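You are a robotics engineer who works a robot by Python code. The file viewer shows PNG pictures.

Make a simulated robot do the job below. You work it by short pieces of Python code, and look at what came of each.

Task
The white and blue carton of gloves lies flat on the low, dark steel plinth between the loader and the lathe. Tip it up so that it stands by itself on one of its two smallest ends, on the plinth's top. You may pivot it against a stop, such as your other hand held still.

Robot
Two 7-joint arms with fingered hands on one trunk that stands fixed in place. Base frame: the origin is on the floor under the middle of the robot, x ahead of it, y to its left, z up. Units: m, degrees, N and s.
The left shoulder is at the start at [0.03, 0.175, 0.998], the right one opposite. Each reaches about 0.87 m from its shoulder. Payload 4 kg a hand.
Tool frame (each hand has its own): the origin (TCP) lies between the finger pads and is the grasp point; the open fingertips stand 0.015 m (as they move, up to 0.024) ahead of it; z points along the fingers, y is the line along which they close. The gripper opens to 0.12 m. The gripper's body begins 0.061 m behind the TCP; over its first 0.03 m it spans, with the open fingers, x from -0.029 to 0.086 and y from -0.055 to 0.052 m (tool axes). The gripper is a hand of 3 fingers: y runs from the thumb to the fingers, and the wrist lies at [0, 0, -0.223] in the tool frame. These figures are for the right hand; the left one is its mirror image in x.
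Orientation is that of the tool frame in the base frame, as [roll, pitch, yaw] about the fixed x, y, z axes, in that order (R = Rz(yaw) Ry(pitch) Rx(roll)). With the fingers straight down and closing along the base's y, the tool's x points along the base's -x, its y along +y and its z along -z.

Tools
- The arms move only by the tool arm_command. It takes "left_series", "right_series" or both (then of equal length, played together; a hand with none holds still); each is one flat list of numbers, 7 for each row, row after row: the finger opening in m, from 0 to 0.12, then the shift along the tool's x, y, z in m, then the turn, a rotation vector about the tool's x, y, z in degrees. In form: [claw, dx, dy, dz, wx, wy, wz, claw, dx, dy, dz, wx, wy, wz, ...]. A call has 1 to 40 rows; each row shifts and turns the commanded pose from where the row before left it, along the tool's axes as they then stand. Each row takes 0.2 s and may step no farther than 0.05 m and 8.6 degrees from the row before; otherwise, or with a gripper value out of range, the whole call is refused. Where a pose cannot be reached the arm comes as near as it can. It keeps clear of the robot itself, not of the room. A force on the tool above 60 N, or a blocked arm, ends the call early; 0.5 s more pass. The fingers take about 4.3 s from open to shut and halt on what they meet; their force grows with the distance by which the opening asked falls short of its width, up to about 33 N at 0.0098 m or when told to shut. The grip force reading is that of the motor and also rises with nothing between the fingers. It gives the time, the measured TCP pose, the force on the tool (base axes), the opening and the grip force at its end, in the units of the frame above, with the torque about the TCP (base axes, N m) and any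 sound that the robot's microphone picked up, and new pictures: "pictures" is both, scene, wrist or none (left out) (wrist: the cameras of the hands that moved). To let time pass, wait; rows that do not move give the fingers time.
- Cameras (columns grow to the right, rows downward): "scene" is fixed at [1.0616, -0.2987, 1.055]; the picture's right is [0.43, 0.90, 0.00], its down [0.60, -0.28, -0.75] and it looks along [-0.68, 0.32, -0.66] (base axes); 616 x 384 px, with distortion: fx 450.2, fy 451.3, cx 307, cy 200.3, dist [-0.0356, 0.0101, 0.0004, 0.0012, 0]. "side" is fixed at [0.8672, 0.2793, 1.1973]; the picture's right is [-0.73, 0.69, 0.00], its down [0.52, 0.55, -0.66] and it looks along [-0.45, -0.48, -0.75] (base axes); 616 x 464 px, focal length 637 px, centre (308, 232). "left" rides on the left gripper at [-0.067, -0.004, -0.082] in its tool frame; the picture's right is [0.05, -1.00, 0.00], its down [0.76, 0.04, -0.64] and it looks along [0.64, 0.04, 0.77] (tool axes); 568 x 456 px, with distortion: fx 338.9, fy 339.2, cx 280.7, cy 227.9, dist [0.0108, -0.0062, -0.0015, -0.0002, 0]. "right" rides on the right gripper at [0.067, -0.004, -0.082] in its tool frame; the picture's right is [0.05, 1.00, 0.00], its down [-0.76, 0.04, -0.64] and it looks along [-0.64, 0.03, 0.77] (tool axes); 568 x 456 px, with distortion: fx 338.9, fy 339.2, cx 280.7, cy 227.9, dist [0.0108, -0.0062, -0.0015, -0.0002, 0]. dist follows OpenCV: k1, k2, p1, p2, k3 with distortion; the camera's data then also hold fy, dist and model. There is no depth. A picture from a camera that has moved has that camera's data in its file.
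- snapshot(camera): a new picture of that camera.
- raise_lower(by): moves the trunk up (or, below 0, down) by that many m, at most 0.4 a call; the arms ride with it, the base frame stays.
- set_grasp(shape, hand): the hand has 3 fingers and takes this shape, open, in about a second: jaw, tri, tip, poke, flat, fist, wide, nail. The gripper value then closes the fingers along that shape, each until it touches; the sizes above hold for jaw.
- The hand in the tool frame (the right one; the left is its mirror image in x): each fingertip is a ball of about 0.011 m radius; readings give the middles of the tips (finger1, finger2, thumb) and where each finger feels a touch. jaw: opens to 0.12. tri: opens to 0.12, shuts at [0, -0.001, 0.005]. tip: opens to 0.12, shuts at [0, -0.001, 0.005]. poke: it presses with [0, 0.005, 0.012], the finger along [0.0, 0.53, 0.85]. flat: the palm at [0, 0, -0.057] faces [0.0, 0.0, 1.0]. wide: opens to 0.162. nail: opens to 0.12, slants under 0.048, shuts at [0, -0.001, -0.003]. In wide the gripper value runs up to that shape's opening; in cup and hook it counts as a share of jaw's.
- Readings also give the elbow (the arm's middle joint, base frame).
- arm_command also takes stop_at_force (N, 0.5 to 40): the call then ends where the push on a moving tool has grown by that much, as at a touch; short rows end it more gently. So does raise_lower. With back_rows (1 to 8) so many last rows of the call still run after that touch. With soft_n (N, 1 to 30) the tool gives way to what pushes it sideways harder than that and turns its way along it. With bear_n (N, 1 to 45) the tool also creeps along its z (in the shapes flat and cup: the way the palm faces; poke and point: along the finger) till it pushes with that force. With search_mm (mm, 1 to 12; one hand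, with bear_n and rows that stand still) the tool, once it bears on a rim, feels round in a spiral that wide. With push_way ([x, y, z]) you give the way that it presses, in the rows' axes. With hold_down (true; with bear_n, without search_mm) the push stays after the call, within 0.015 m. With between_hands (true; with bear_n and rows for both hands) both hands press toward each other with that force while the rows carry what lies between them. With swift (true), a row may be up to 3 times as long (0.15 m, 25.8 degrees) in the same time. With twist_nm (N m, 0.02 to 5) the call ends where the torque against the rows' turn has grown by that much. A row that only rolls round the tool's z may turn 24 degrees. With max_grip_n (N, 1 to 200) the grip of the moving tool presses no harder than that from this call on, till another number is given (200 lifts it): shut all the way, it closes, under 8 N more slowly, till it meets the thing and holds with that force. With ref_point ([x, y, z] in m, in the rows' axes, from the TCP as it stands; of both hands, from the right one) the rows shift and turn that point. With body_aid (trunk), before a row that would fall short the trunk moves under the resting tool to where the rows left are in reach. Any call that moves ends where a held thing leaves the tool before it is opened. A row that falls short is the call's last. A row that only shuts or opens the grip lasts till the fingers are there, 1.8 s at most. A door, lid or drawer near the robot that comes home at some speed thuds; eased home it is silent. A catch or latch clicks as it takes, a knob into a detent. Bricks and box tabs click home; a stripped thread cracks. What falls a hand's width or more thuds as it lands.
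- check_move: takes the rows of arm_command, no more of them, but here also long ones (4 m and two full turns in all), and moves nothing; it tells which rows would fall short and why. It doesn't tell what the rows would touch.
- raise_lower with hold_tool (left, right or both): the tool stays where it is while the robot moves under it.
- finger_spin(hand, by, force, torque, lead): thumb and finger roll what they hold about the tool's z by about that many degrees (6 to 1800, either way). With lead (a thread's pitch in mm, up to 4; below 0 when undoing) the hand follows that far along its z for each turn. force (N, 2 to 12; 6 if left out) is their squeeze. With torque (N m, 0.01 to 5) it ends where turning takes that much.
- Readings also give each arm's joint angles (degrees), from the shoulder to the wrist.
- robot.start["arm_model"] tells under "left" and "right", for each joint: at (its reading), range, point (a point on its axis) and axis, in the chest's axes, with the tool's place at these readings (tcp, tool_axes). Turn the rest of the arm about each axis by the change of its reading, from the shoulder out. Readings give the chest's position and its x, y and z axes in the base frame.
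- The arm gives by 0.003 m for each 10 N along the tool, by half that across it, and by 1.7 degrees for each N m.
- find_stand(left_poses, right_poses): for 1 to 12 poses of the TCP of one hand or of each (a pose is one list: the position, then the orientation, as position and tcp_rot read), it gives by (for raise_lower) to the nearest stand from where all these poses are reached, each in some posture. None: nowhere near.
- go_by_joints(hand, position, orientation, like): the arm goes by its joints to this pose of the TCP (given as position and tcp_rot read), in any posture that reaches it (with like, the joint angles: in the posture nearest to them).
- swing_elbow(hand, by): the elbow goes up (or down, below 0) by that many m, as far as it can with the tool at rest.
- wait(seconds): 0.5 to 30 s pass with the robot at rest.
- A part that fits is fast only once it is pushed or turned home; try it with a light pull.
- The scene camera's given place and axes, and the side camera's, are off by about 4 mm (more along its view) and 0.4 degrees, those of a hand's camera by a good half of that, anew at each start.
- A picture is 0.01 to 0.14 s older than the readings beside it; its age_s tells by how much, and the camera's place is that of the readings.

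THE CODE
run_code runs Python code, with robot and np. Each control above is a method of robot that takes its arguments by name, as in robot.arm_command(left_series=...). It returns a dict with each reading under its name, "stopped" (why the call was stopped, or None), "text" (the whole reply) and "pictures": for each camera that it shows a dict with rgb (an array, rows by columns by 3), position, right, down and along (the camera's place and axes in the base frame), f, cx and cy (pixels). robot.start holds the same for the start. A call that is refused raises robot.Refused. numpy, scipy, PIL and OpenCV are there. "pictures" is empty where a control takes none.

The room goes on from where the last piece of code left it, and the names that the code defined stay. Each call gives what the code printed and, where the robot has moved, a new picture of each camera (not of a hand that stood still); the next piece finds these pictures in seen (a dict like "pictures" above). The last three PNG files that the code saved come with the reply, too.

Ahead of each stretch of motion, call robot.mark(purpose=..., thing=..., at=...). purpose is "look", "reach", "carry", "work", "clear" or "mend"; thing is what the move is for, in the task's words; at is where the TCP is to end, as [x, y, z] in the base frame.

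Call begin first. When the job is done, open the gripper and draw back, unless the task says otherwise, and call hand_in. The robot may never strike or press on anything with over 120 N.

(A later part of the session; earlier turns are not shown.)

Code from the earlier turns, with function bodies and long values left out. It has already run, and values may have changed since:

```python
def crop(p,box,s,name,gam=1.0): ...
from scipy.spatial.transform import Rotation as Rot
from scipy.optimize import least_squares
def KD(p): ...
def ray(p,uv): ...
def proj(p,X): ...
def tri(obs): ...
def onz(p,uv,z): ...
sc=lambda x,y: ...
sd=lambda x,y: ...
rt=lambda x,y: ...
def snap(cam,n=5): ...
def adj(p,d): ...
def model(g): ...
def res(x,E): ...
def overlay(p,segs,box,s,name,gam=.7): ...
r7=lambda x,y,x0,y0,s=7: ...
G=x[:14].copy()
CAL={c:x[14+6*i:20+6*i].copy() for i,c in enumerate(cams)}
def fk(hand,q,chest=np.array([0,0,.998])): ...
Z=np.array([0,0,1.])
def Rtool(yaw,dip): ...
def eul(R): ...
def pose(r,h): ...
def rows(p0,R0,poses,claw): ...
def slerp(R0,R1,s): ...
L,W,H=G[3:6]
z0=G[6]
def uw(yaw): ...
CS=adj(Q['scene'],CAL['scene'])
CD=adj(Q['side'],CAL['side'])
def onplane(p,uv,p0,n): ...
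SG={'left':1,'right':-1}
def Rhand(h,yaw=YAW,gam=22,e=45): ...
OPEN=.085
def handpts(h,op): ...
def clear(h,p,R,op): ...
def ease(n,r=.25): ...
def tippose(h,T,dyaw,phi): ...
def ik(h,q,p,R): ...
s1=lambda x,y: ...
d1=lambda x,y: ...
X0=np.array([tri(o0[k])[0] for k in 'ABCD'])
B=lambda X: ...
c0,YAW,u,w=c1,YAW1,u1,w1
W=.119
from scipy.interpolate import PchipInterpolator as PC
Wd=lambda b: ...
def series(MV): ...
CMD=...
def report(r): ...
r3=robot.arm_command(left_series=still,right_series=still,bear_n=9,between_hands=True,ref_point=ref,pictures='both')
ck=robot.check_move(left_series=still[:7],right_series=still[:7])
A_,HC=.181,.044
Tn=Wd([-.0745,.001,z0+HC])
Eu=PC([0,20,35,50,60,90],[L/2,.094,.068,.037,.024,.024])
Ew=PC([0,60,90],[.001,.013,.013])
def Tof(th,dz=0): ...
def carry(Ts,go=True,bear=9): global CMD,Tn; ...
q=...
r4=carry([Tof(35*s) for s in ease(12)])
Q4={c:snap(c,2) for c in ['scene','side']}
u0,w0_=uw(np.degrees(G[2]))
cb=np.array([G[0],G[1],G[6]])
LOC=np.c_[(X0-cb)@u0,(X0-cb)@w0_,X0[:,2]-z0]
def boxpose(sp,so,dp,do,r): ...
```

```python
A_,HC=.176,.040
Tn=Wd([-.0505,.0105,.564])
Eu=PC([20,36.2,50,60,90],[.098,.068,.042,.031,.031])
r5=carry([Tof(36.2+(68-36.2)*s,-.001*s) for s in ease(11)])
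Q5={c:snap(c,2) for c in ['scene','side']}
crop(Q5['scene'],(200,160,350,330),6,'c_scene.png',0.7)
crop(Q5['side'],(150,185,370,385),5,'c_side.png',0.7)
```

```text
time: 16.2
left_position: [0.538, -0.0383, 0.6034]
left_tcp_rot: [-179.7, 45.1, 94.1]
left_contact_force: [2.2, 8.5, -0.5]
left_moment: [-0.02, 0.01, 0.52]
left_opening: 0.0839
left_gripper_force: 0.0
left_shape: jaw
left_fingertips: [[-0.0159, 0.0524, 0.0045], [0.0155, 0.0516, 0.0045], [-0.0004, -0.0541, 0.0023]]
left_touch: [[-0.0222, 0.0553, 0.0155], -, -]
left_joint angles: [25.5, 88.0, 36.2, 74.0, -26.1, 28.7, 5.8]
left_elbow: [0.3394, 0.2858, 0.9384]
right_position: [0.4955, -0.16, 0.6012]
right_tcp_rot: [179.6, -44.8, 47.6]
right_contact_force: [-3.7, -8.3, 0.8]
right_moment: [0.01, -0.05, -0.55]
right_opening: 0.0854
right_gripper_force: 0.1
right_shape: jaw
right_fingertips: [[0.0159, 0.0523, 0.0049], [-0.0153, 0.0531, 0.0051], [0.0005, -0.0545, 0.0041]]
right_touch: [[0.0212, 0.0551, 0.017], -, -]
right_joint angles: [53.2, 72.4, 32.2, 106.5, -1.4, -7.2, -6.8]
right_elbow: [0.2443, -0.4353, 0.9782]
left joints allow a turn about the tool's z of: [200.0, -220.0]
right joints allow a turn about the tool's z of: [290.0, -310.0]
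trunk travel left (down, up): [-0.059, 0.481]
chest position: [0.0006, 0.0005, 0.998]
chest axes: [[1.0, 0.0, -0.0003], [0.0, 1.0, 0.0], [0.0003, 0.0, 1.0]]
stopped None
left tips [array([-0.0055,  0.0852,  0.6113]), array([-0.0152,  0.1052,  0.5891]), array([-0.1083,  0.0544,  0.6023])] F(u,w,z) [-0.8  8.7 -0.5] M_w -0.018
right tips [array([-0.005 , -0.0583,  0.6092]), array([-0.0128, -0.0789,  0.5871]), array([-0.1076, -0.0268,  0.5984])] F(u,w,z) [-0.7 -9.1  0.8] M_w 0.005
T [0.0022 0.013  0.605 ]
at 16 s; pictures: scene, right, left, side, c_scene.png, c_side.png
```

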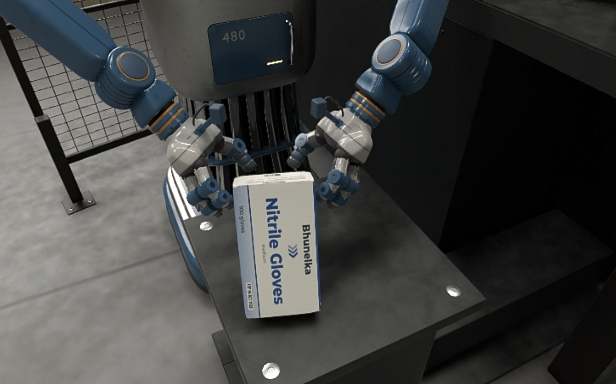

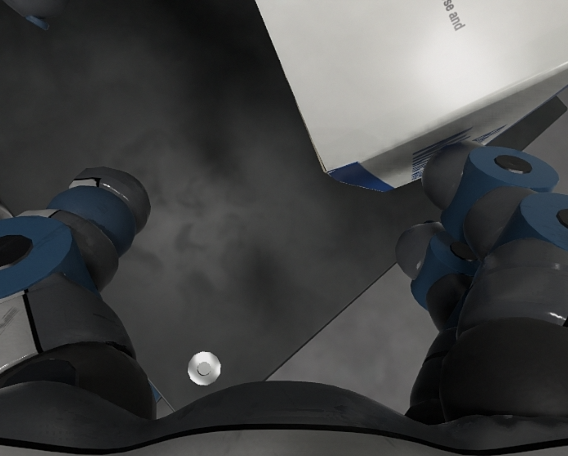

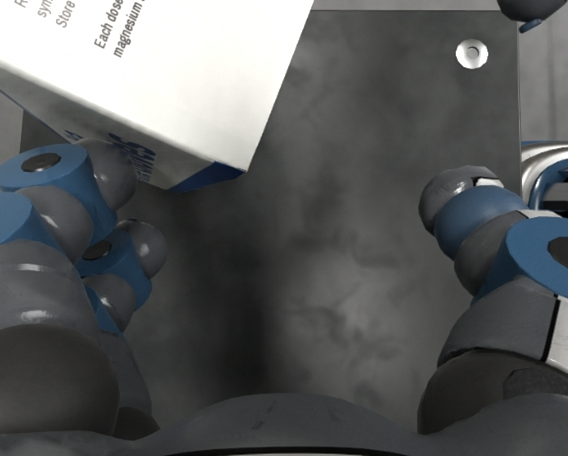

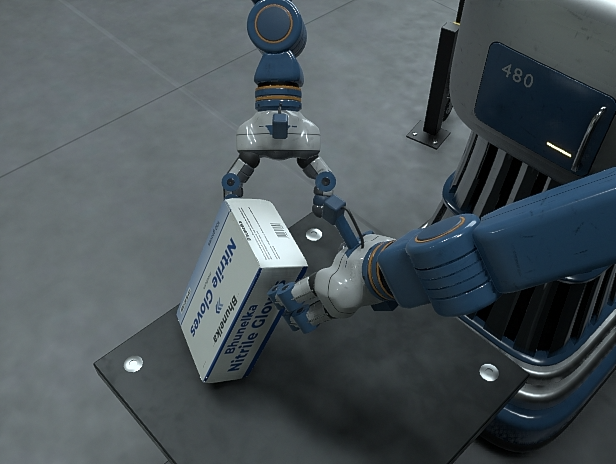

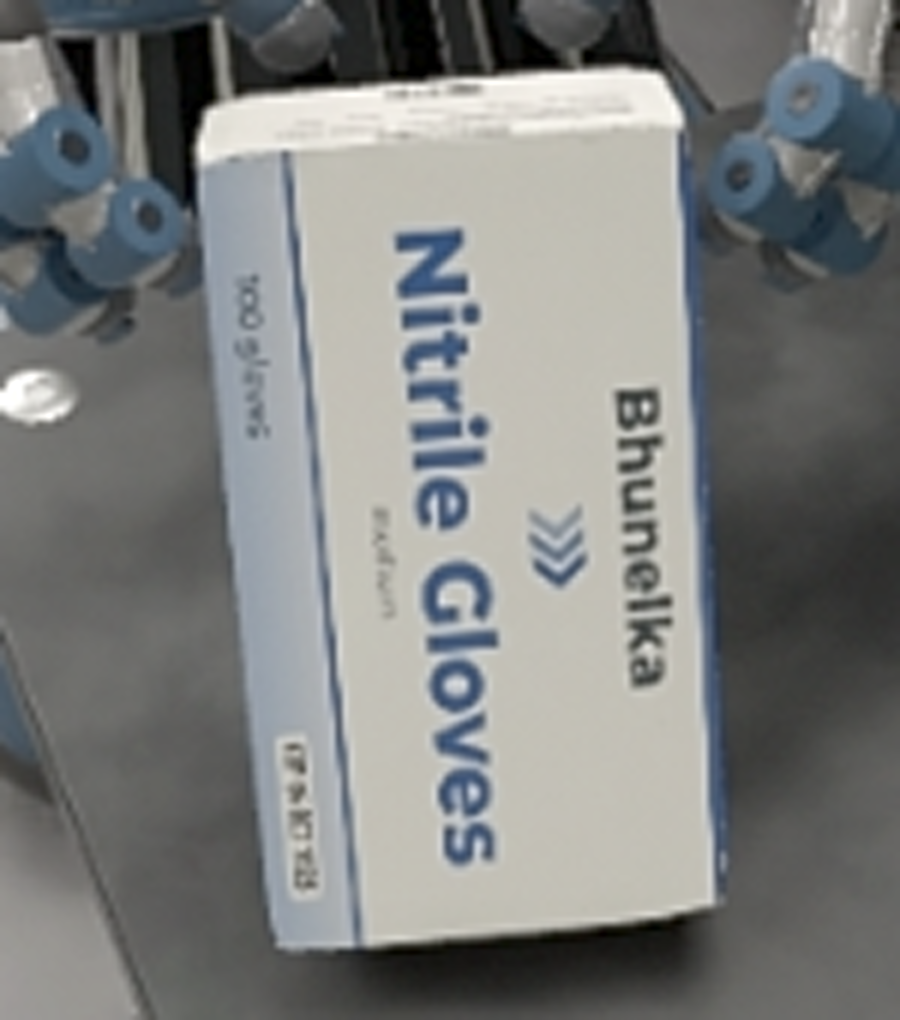

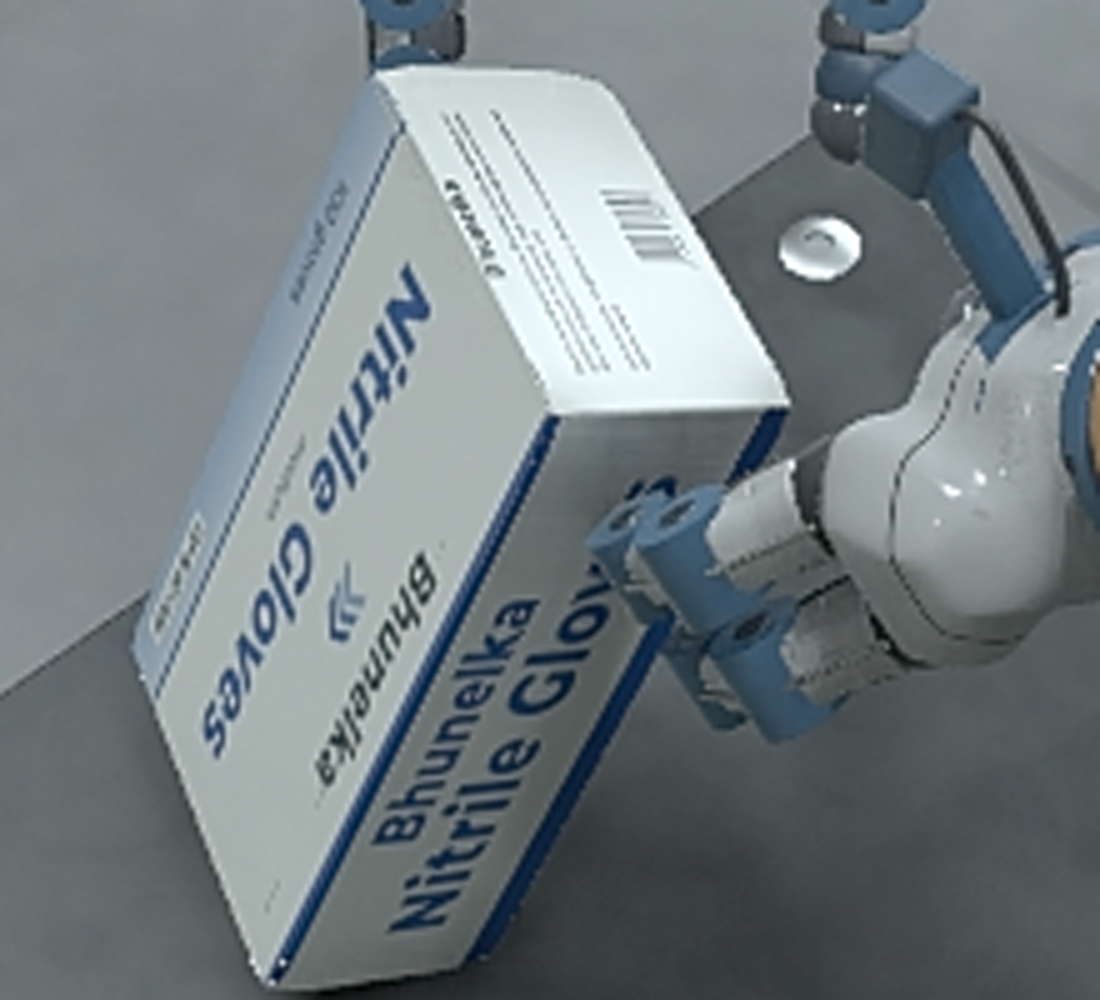

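```python
bp=boxpose([(198,167),(688,129),(723,903),(276,947)],(200,160,6),[(371,75),(553,416),(268,987),(132,650)],(150,185,5),r5)
t,M=bp
for h in SG:
    p,R=pose(r5,h);print(h,'touch in box',M.T@(p+R@np.array(r5[h+'_touch'][0],float)-t) if not isinstance(r5[h+'_touch'],str) else r5[h+'_touch'])
```

```text
px err 0.7
fit mm 1.4 yaw,roll,tilt [-18.5851   0.0467  64.629 ]
pivot edge [ 0.0439 -0.0468  0.4287] [0.042  0.0722 0.4288] front edge [0.1017 0.0136 0.4566]
left tip in box [-0.0786  0.0734  0.0355]
right tip in box [-0.0775 -0.0701  0.033 ]
left touch in box [-0.0724  0.0632  0.0407]
right touch in box [-0.0699 -0.06    0.0378]
at 16 s; pictures: none, as the robot has not moved
```

```python
A_,HC=.1777,.039
Eu=lambda t:.043
print(B(Tof(64.6)),B(Tn))
r6=carry([Tof(64.6+(90.3-64.6)*s,-.0012*min(1,s*2.5)) for s in ease(14,.35)])
Q6={c:snap(c,2) for c in ['scene','side']}
crop(Q6['scene'],(200,170,350,340),6,'c_scene.png',0.7)
crop(Q6['side'],(120,200,340,400),5,'c_side.png',0.7)
```

```text
[0.002  0.013  0.6051] [0.0022 0.013  0.605 ]
time: 19.4
left_position: [0.616, -0.0662, 0.6032]
left_tcp_rot: [179.8, 45.2, 93.9]
left_contact_force: [2.9, 9.8, 1.8]
left_moment: [-0.05, -0.1, 0.62]
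left_opening: 0.0845
left_gripper_force: 0.0
left_shape: jaw
left_fingertips: [[-0.0151, 0.0524, 0.0053], [0.0155, 0.0516, 0.0045], [-0.0004, -0.0541, 0.0023]]
left_touch: [[-0.0208, 0.0545, 0.0165], -, -]
left_joint angles: [13.7, 99.9, 41.3, 39.4, -22.5, 46.5, 0.3]
left_elbow: [0.3508, 0.1982, 0.9032]
right_position: [0.5718, -0.1851, 0.6018]
right_tcp_rot: [179.2, -45.0, 47.8]
right_contact_force: [-2.6, -8.5, 3.2]
right_moment: [-0.01, -0.2, -0.53]
right_opening: 0.0844
right_gripper_force: 0.0
right_shape: jaw
right_fingertips: [[0.0149, 0.0522, 0.0037], [-0.0153, 0.0531, 0.0051], [0.0005, -0.0545, 0.0041]]
right_touch: [[0.0207, 0.0541, 0.0171], -, -]
right_joint angles: [46.3, 74.5, 31.0, 88.1, 0.8, 5.9, -4.7]
right_elbow: [0.2749, -0.4058, 0.9764]
left joints allow a turn about the tool's z of: [180.0, -190.0]
right joints allow a turn about the tool's z of: [240.0, -230.0]
trunk travel left (down, up): [-0.059, 0.481]
chest position: [0.0004, 0.0007, 0.998]
chest axes: [[1.0, 0.0, 0.0], [0.0, 1.0, -0.0002], [0.0, 0.0002, 1.0]]
stopped None
left tips [array([0.0772, 0.0851, 0.6103]), array([0.0677, 0.1051, 0.5892]), array([-0.0254,  0.054 ,  0.6017])] F(u,w,z) [-0.5 10.2  1.8] M_w -0.01
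right tips [array([ 0.0746, -0.058 ,  0.6102]), array([ 0.0675, -0.0771,  0.5879]), array([-0.0273, -0.0249,  0.5987])] F(u,w,z) [ 0.4 -8.9  3.2] M_w -0.025
T [0.0829 0.013  0.6041]
at 19 s; pictures: scene, right, left, side, c_scene.png, c_side.png
```

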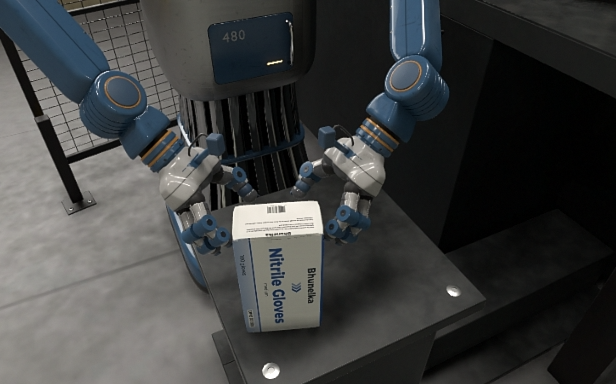

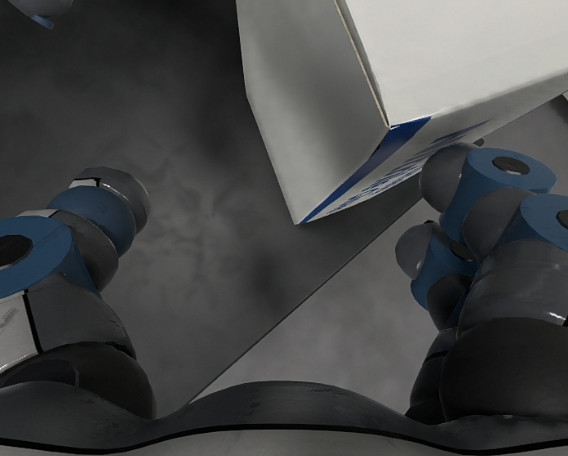

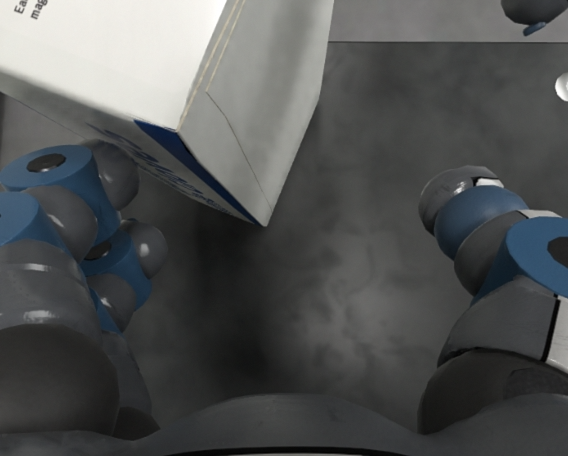

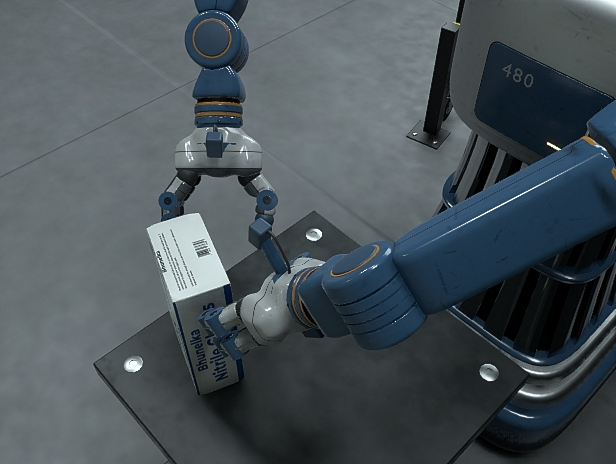

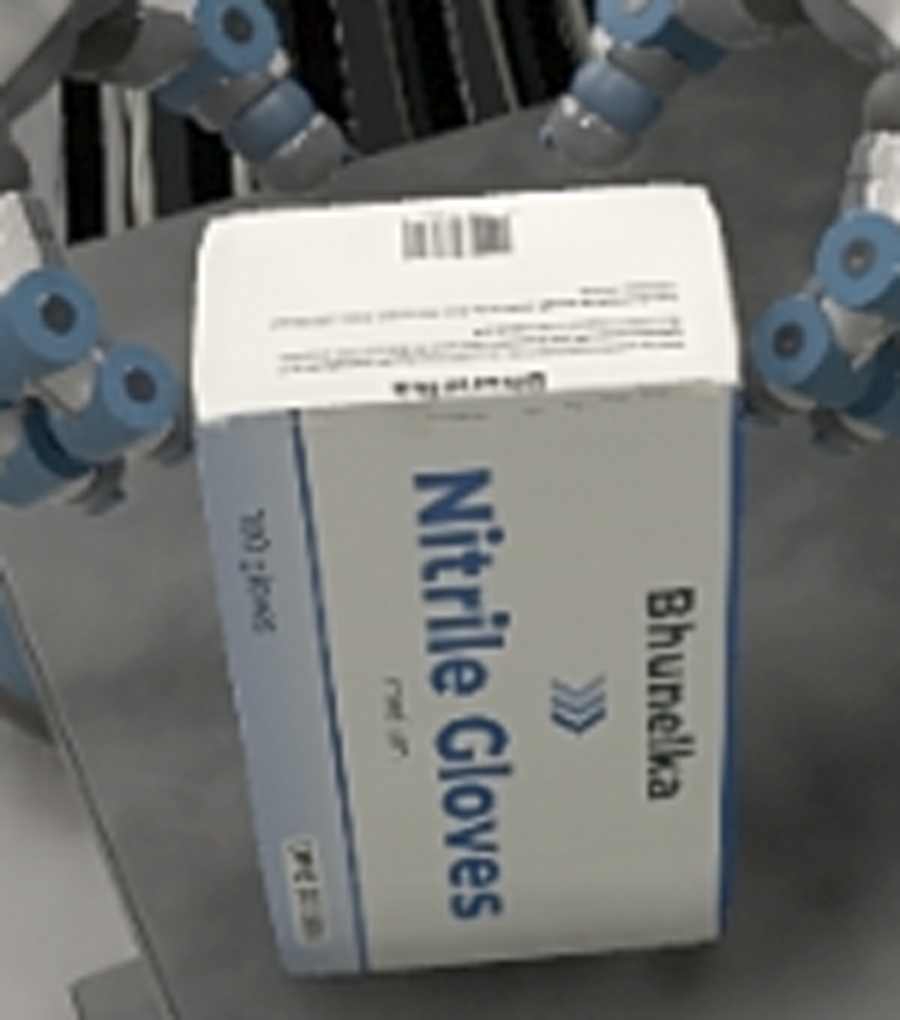

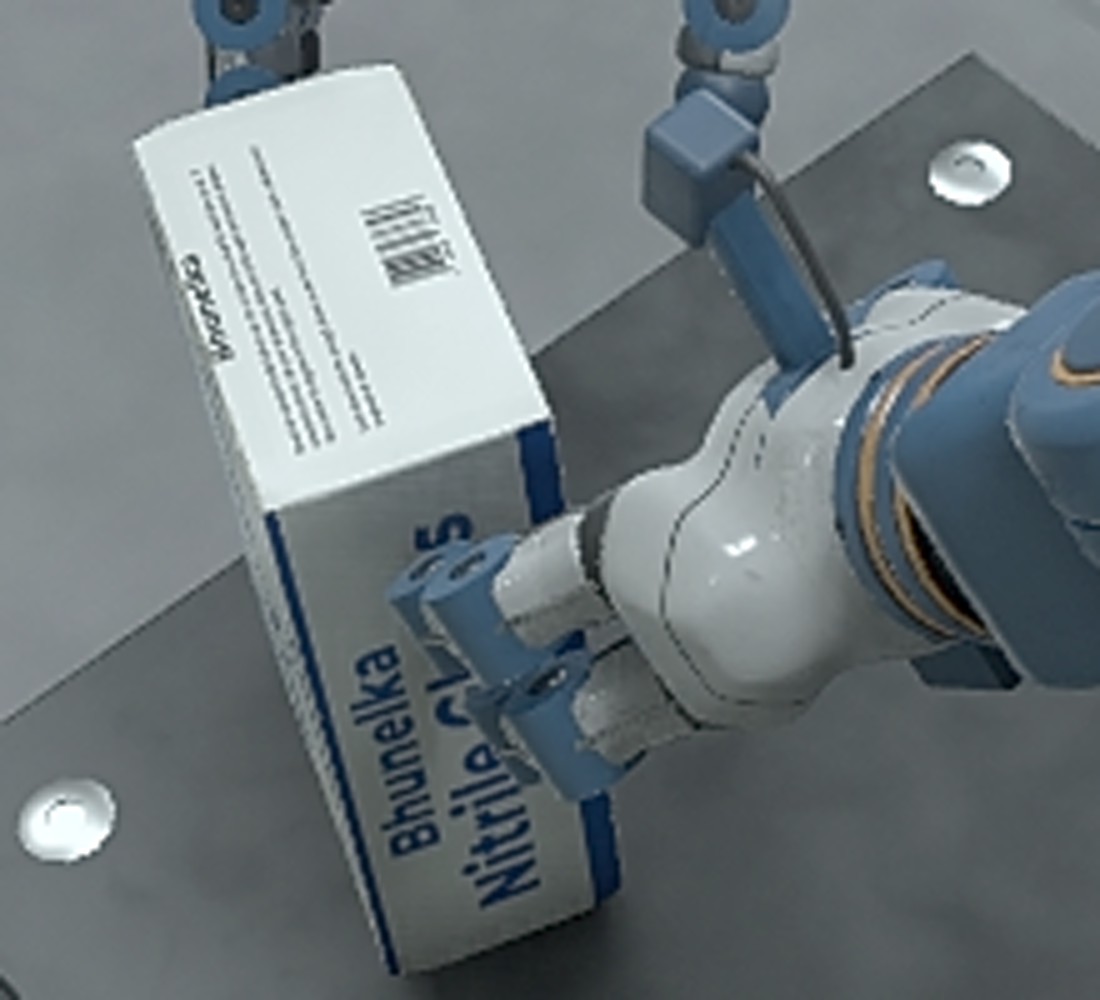

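```python
def fitpose(ob,t,M):
    def f(x):
        Xn=(Rot.from_rotvec(x[3:]).as_matrix()@M@LOC.T).T+t+x[:3]
        return np.concatenate([proj(c,Xn[i])[0]-uv for c,i,uv in ob])
    s=least_squares(f,np.zeros(6));M2=Rot.from_rotvec(s.x[3:]).as_matrix()@M
    return t+s.x[:3],M2,np.abs(s.fun).max()
ob=[(CS,i,r7(*a,200,170,6)) for i,a in enumerate([(195,423),(742,388),(731,937),(284,973)])]+[(CD,i,r7(*a,120,200,5)) for i,a in enumerate([(134,143),(270,514),(393,974)])]
t6,M6,e=fitpose(ob,*bp);lean=np.degrees(np.arccos(-M6[2,0]));print('lean',lean,'err',e,'base centre',t6+M6@[L/2,0,H/2])
n=14
off=PC([0,2,5,9,14],[[0,0,0],[0,.005,.0005],[-.002,.022,.003],[-.025,.048,.035],[-.05,.06,.07]])(np.arange(1,n+1))
MV={h:[(CMD[h][0]+o[0]*u+SG[h]*o[1]*w+o[2]*Z,CMD[h][1]) for o in off] for h in SG}
cl=[OPEN]*5+list(np.minimum(.12,OPEN+.005*np.arange(1,n-4)))
ser={h+'_series':rows(*CMD[h],MV[h],cl) for h in SG};ck=robot.check_move(**ser)['text'];print(ck)
if lean<2.5 and ck.startswith('every row'):
    robot.mark(purpose='clear',thing='carton of gloves',at=[float(v) for v in MV['right'][-1][0]])
    r8=robot.arm_command(**ser,pictures='both');print(r8['text']);report(r8)
    CMD={h:MV[h][-1] for h in SG}
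    Vb=lambda a,b,c:t6+M6@[a*L/2,b*W/2,c*H]
    segs=[(Vb(-1,b,c),Vb(1,b,c)) for b in(-1,1) for c in(0,1)]+[(Vb(a,-1,c),Vb(a,1,c)) for a in(-1,1) for c in(0,1)]+[(Vb(a,b,0),Vb(a,b,1)) for a in(-1,1) for b in(-1,1)]
    overlay(adj(snap('scene',1),CAL['scene']),segs,(190,170,360,350),5,'o1.png')
    overlay(adj(snap('side',1),CAL['side']),segs,(110,195,330,410),4,'o2.png')
```

```text
lean 0.35786246198114197 err 1.6306788669678554 base centre [ 0.6438 -0.1444  0.4284]
every row is in reach
left fingertips at the last pose, as now bent (base frame): [[0.637, -0.011, 0.679], [0.635, 0.01, 0.658], [0.53, -0.003, 0.67]]
right fingertips at the last pose, as now bent (base frame): [[0.552, -0.244, 0.679], [0.539, -0.26, 0.657], [0.466, -0.182, 0.668]]
time: 22.7
left_position: [0.5845, -0.0003, 0.6725]
left_tcp_rot: [-179.6, 45.2, 92.8]
left_contact_force: [0.1, 0.2, -0.6]
left_moment: [0.01, 0.0, 0.04]
left_opening: 0.1195
left_gripper_force: 0.0
left_shape: jaw
left_fingertips: [[-0.0155, 0.0707, 0.0042], [0.015, 0.071, 0.0049], [0.0004, -0.0723, 0.0027]]
left_joint angles: [25.1, 81.8, 39.3, 67.3, -21.9, 41.7, 3.5]
left_elbow: [0.3412, 0.2951, 0.9783]
right_position: [0.5034, -0.2198, 0.6701]
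right_tcp_rot: [179.8, -44.9, 48.6]
right_contact_force: [0.3, 0.1, -0.2]
right_moment: [-0.02, 0.0, 0.02]
right_opening: 0.1184
right_gripper_force: 0.0
right_shape: jaw
right_fingertips: [[0.0144, 0.0708, 0.0043], [-0.0141, 0.0707, 0.0046], [0.0008, -0.0717, 0.0029]]
right_joint angles: [57.0, 60.0, 35.0, 107.4, 0.9, 5.3, -5.7]
right_elbow: [0.2127, -0.4514, 1.0473]
left joints allow a turn about the tool's z of: [190.0, -210.0]
right joints allow a turn about the tool's z of: [240.0, -230.0]
trunk travel left (down, up): [-0.059, 0.481]
chest position: [0.0009, 0.0003, 0.998]
chest axes: [[1.0, 0.0, -0.0006], [0.0, 1.0, 0.0002], [0.0006, -0.0002, 1.0]]
stopped None
left tips [array([0.0425, 0.1426, 0.6802]), array([0.0349, 0.1622, 0.6581]), array([-0.0947,  0.1004,  0.6707])] F(u,w,z) [ 0.   0.2 -0.6] M_w -0.039
right tips [array([ 0.0392, -0.1193,  0.6774]), array([ 0.0316, -0.1378,  0.6571]), array([-0.0969, -0.0757,  0.6684])] F(u,w,z) [ 0.2  0.2 -0.2] M_w -0.023
at 23 s; pictures: scene, right, left, side, o1.png, o2.png
```

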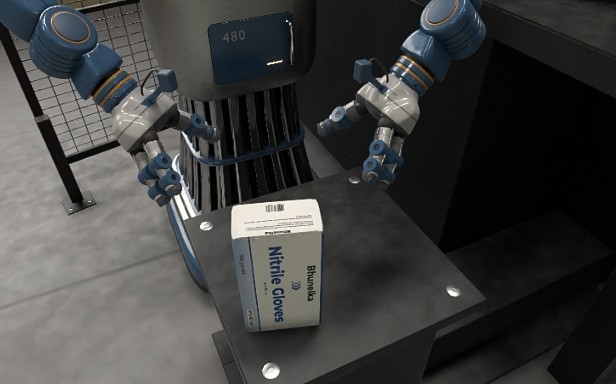

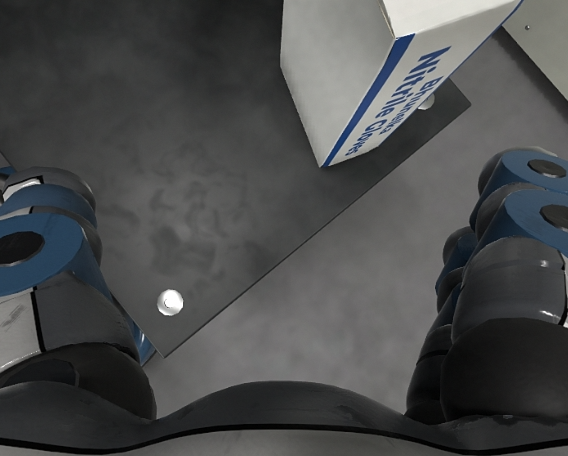

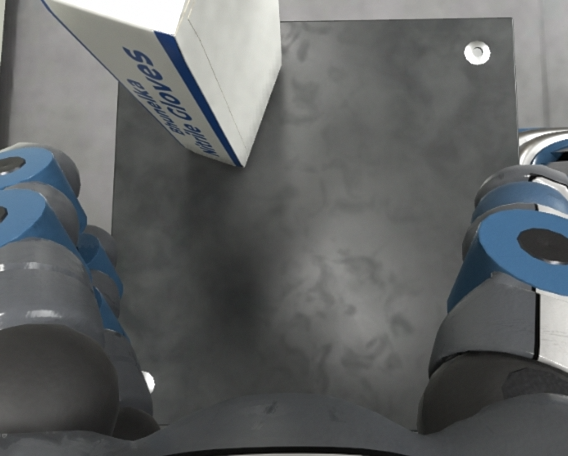

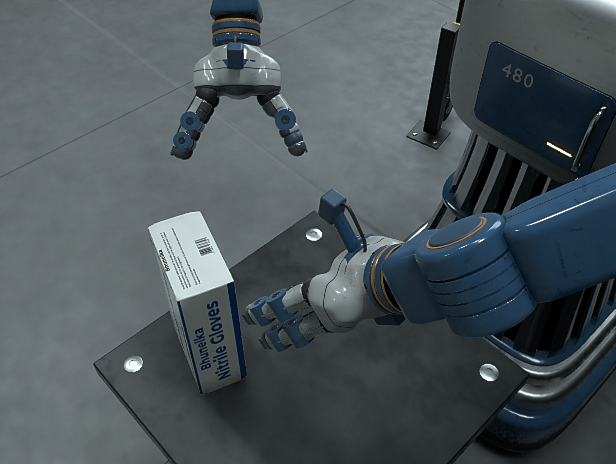

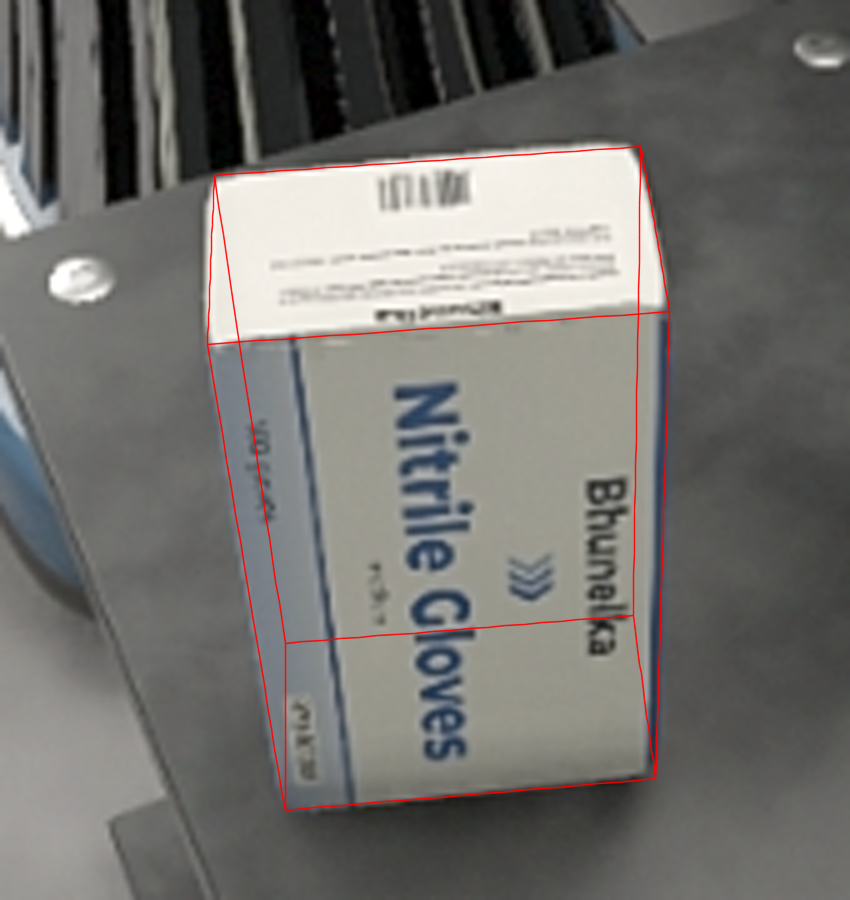

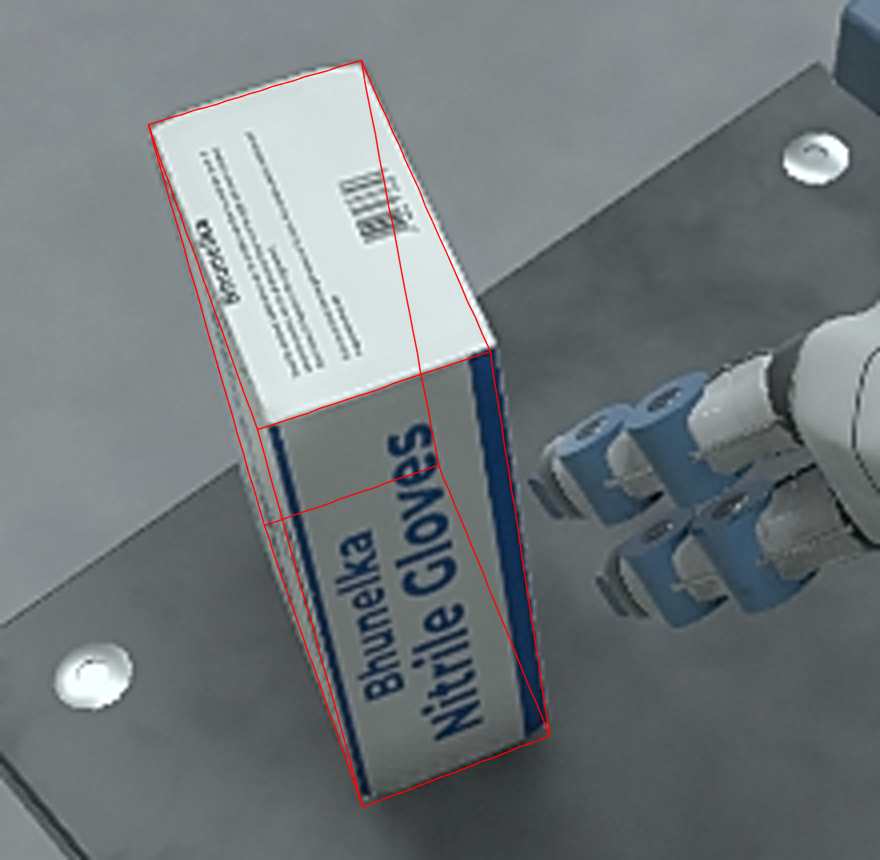

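Request:
hand_in()

```text
Handed in.
```

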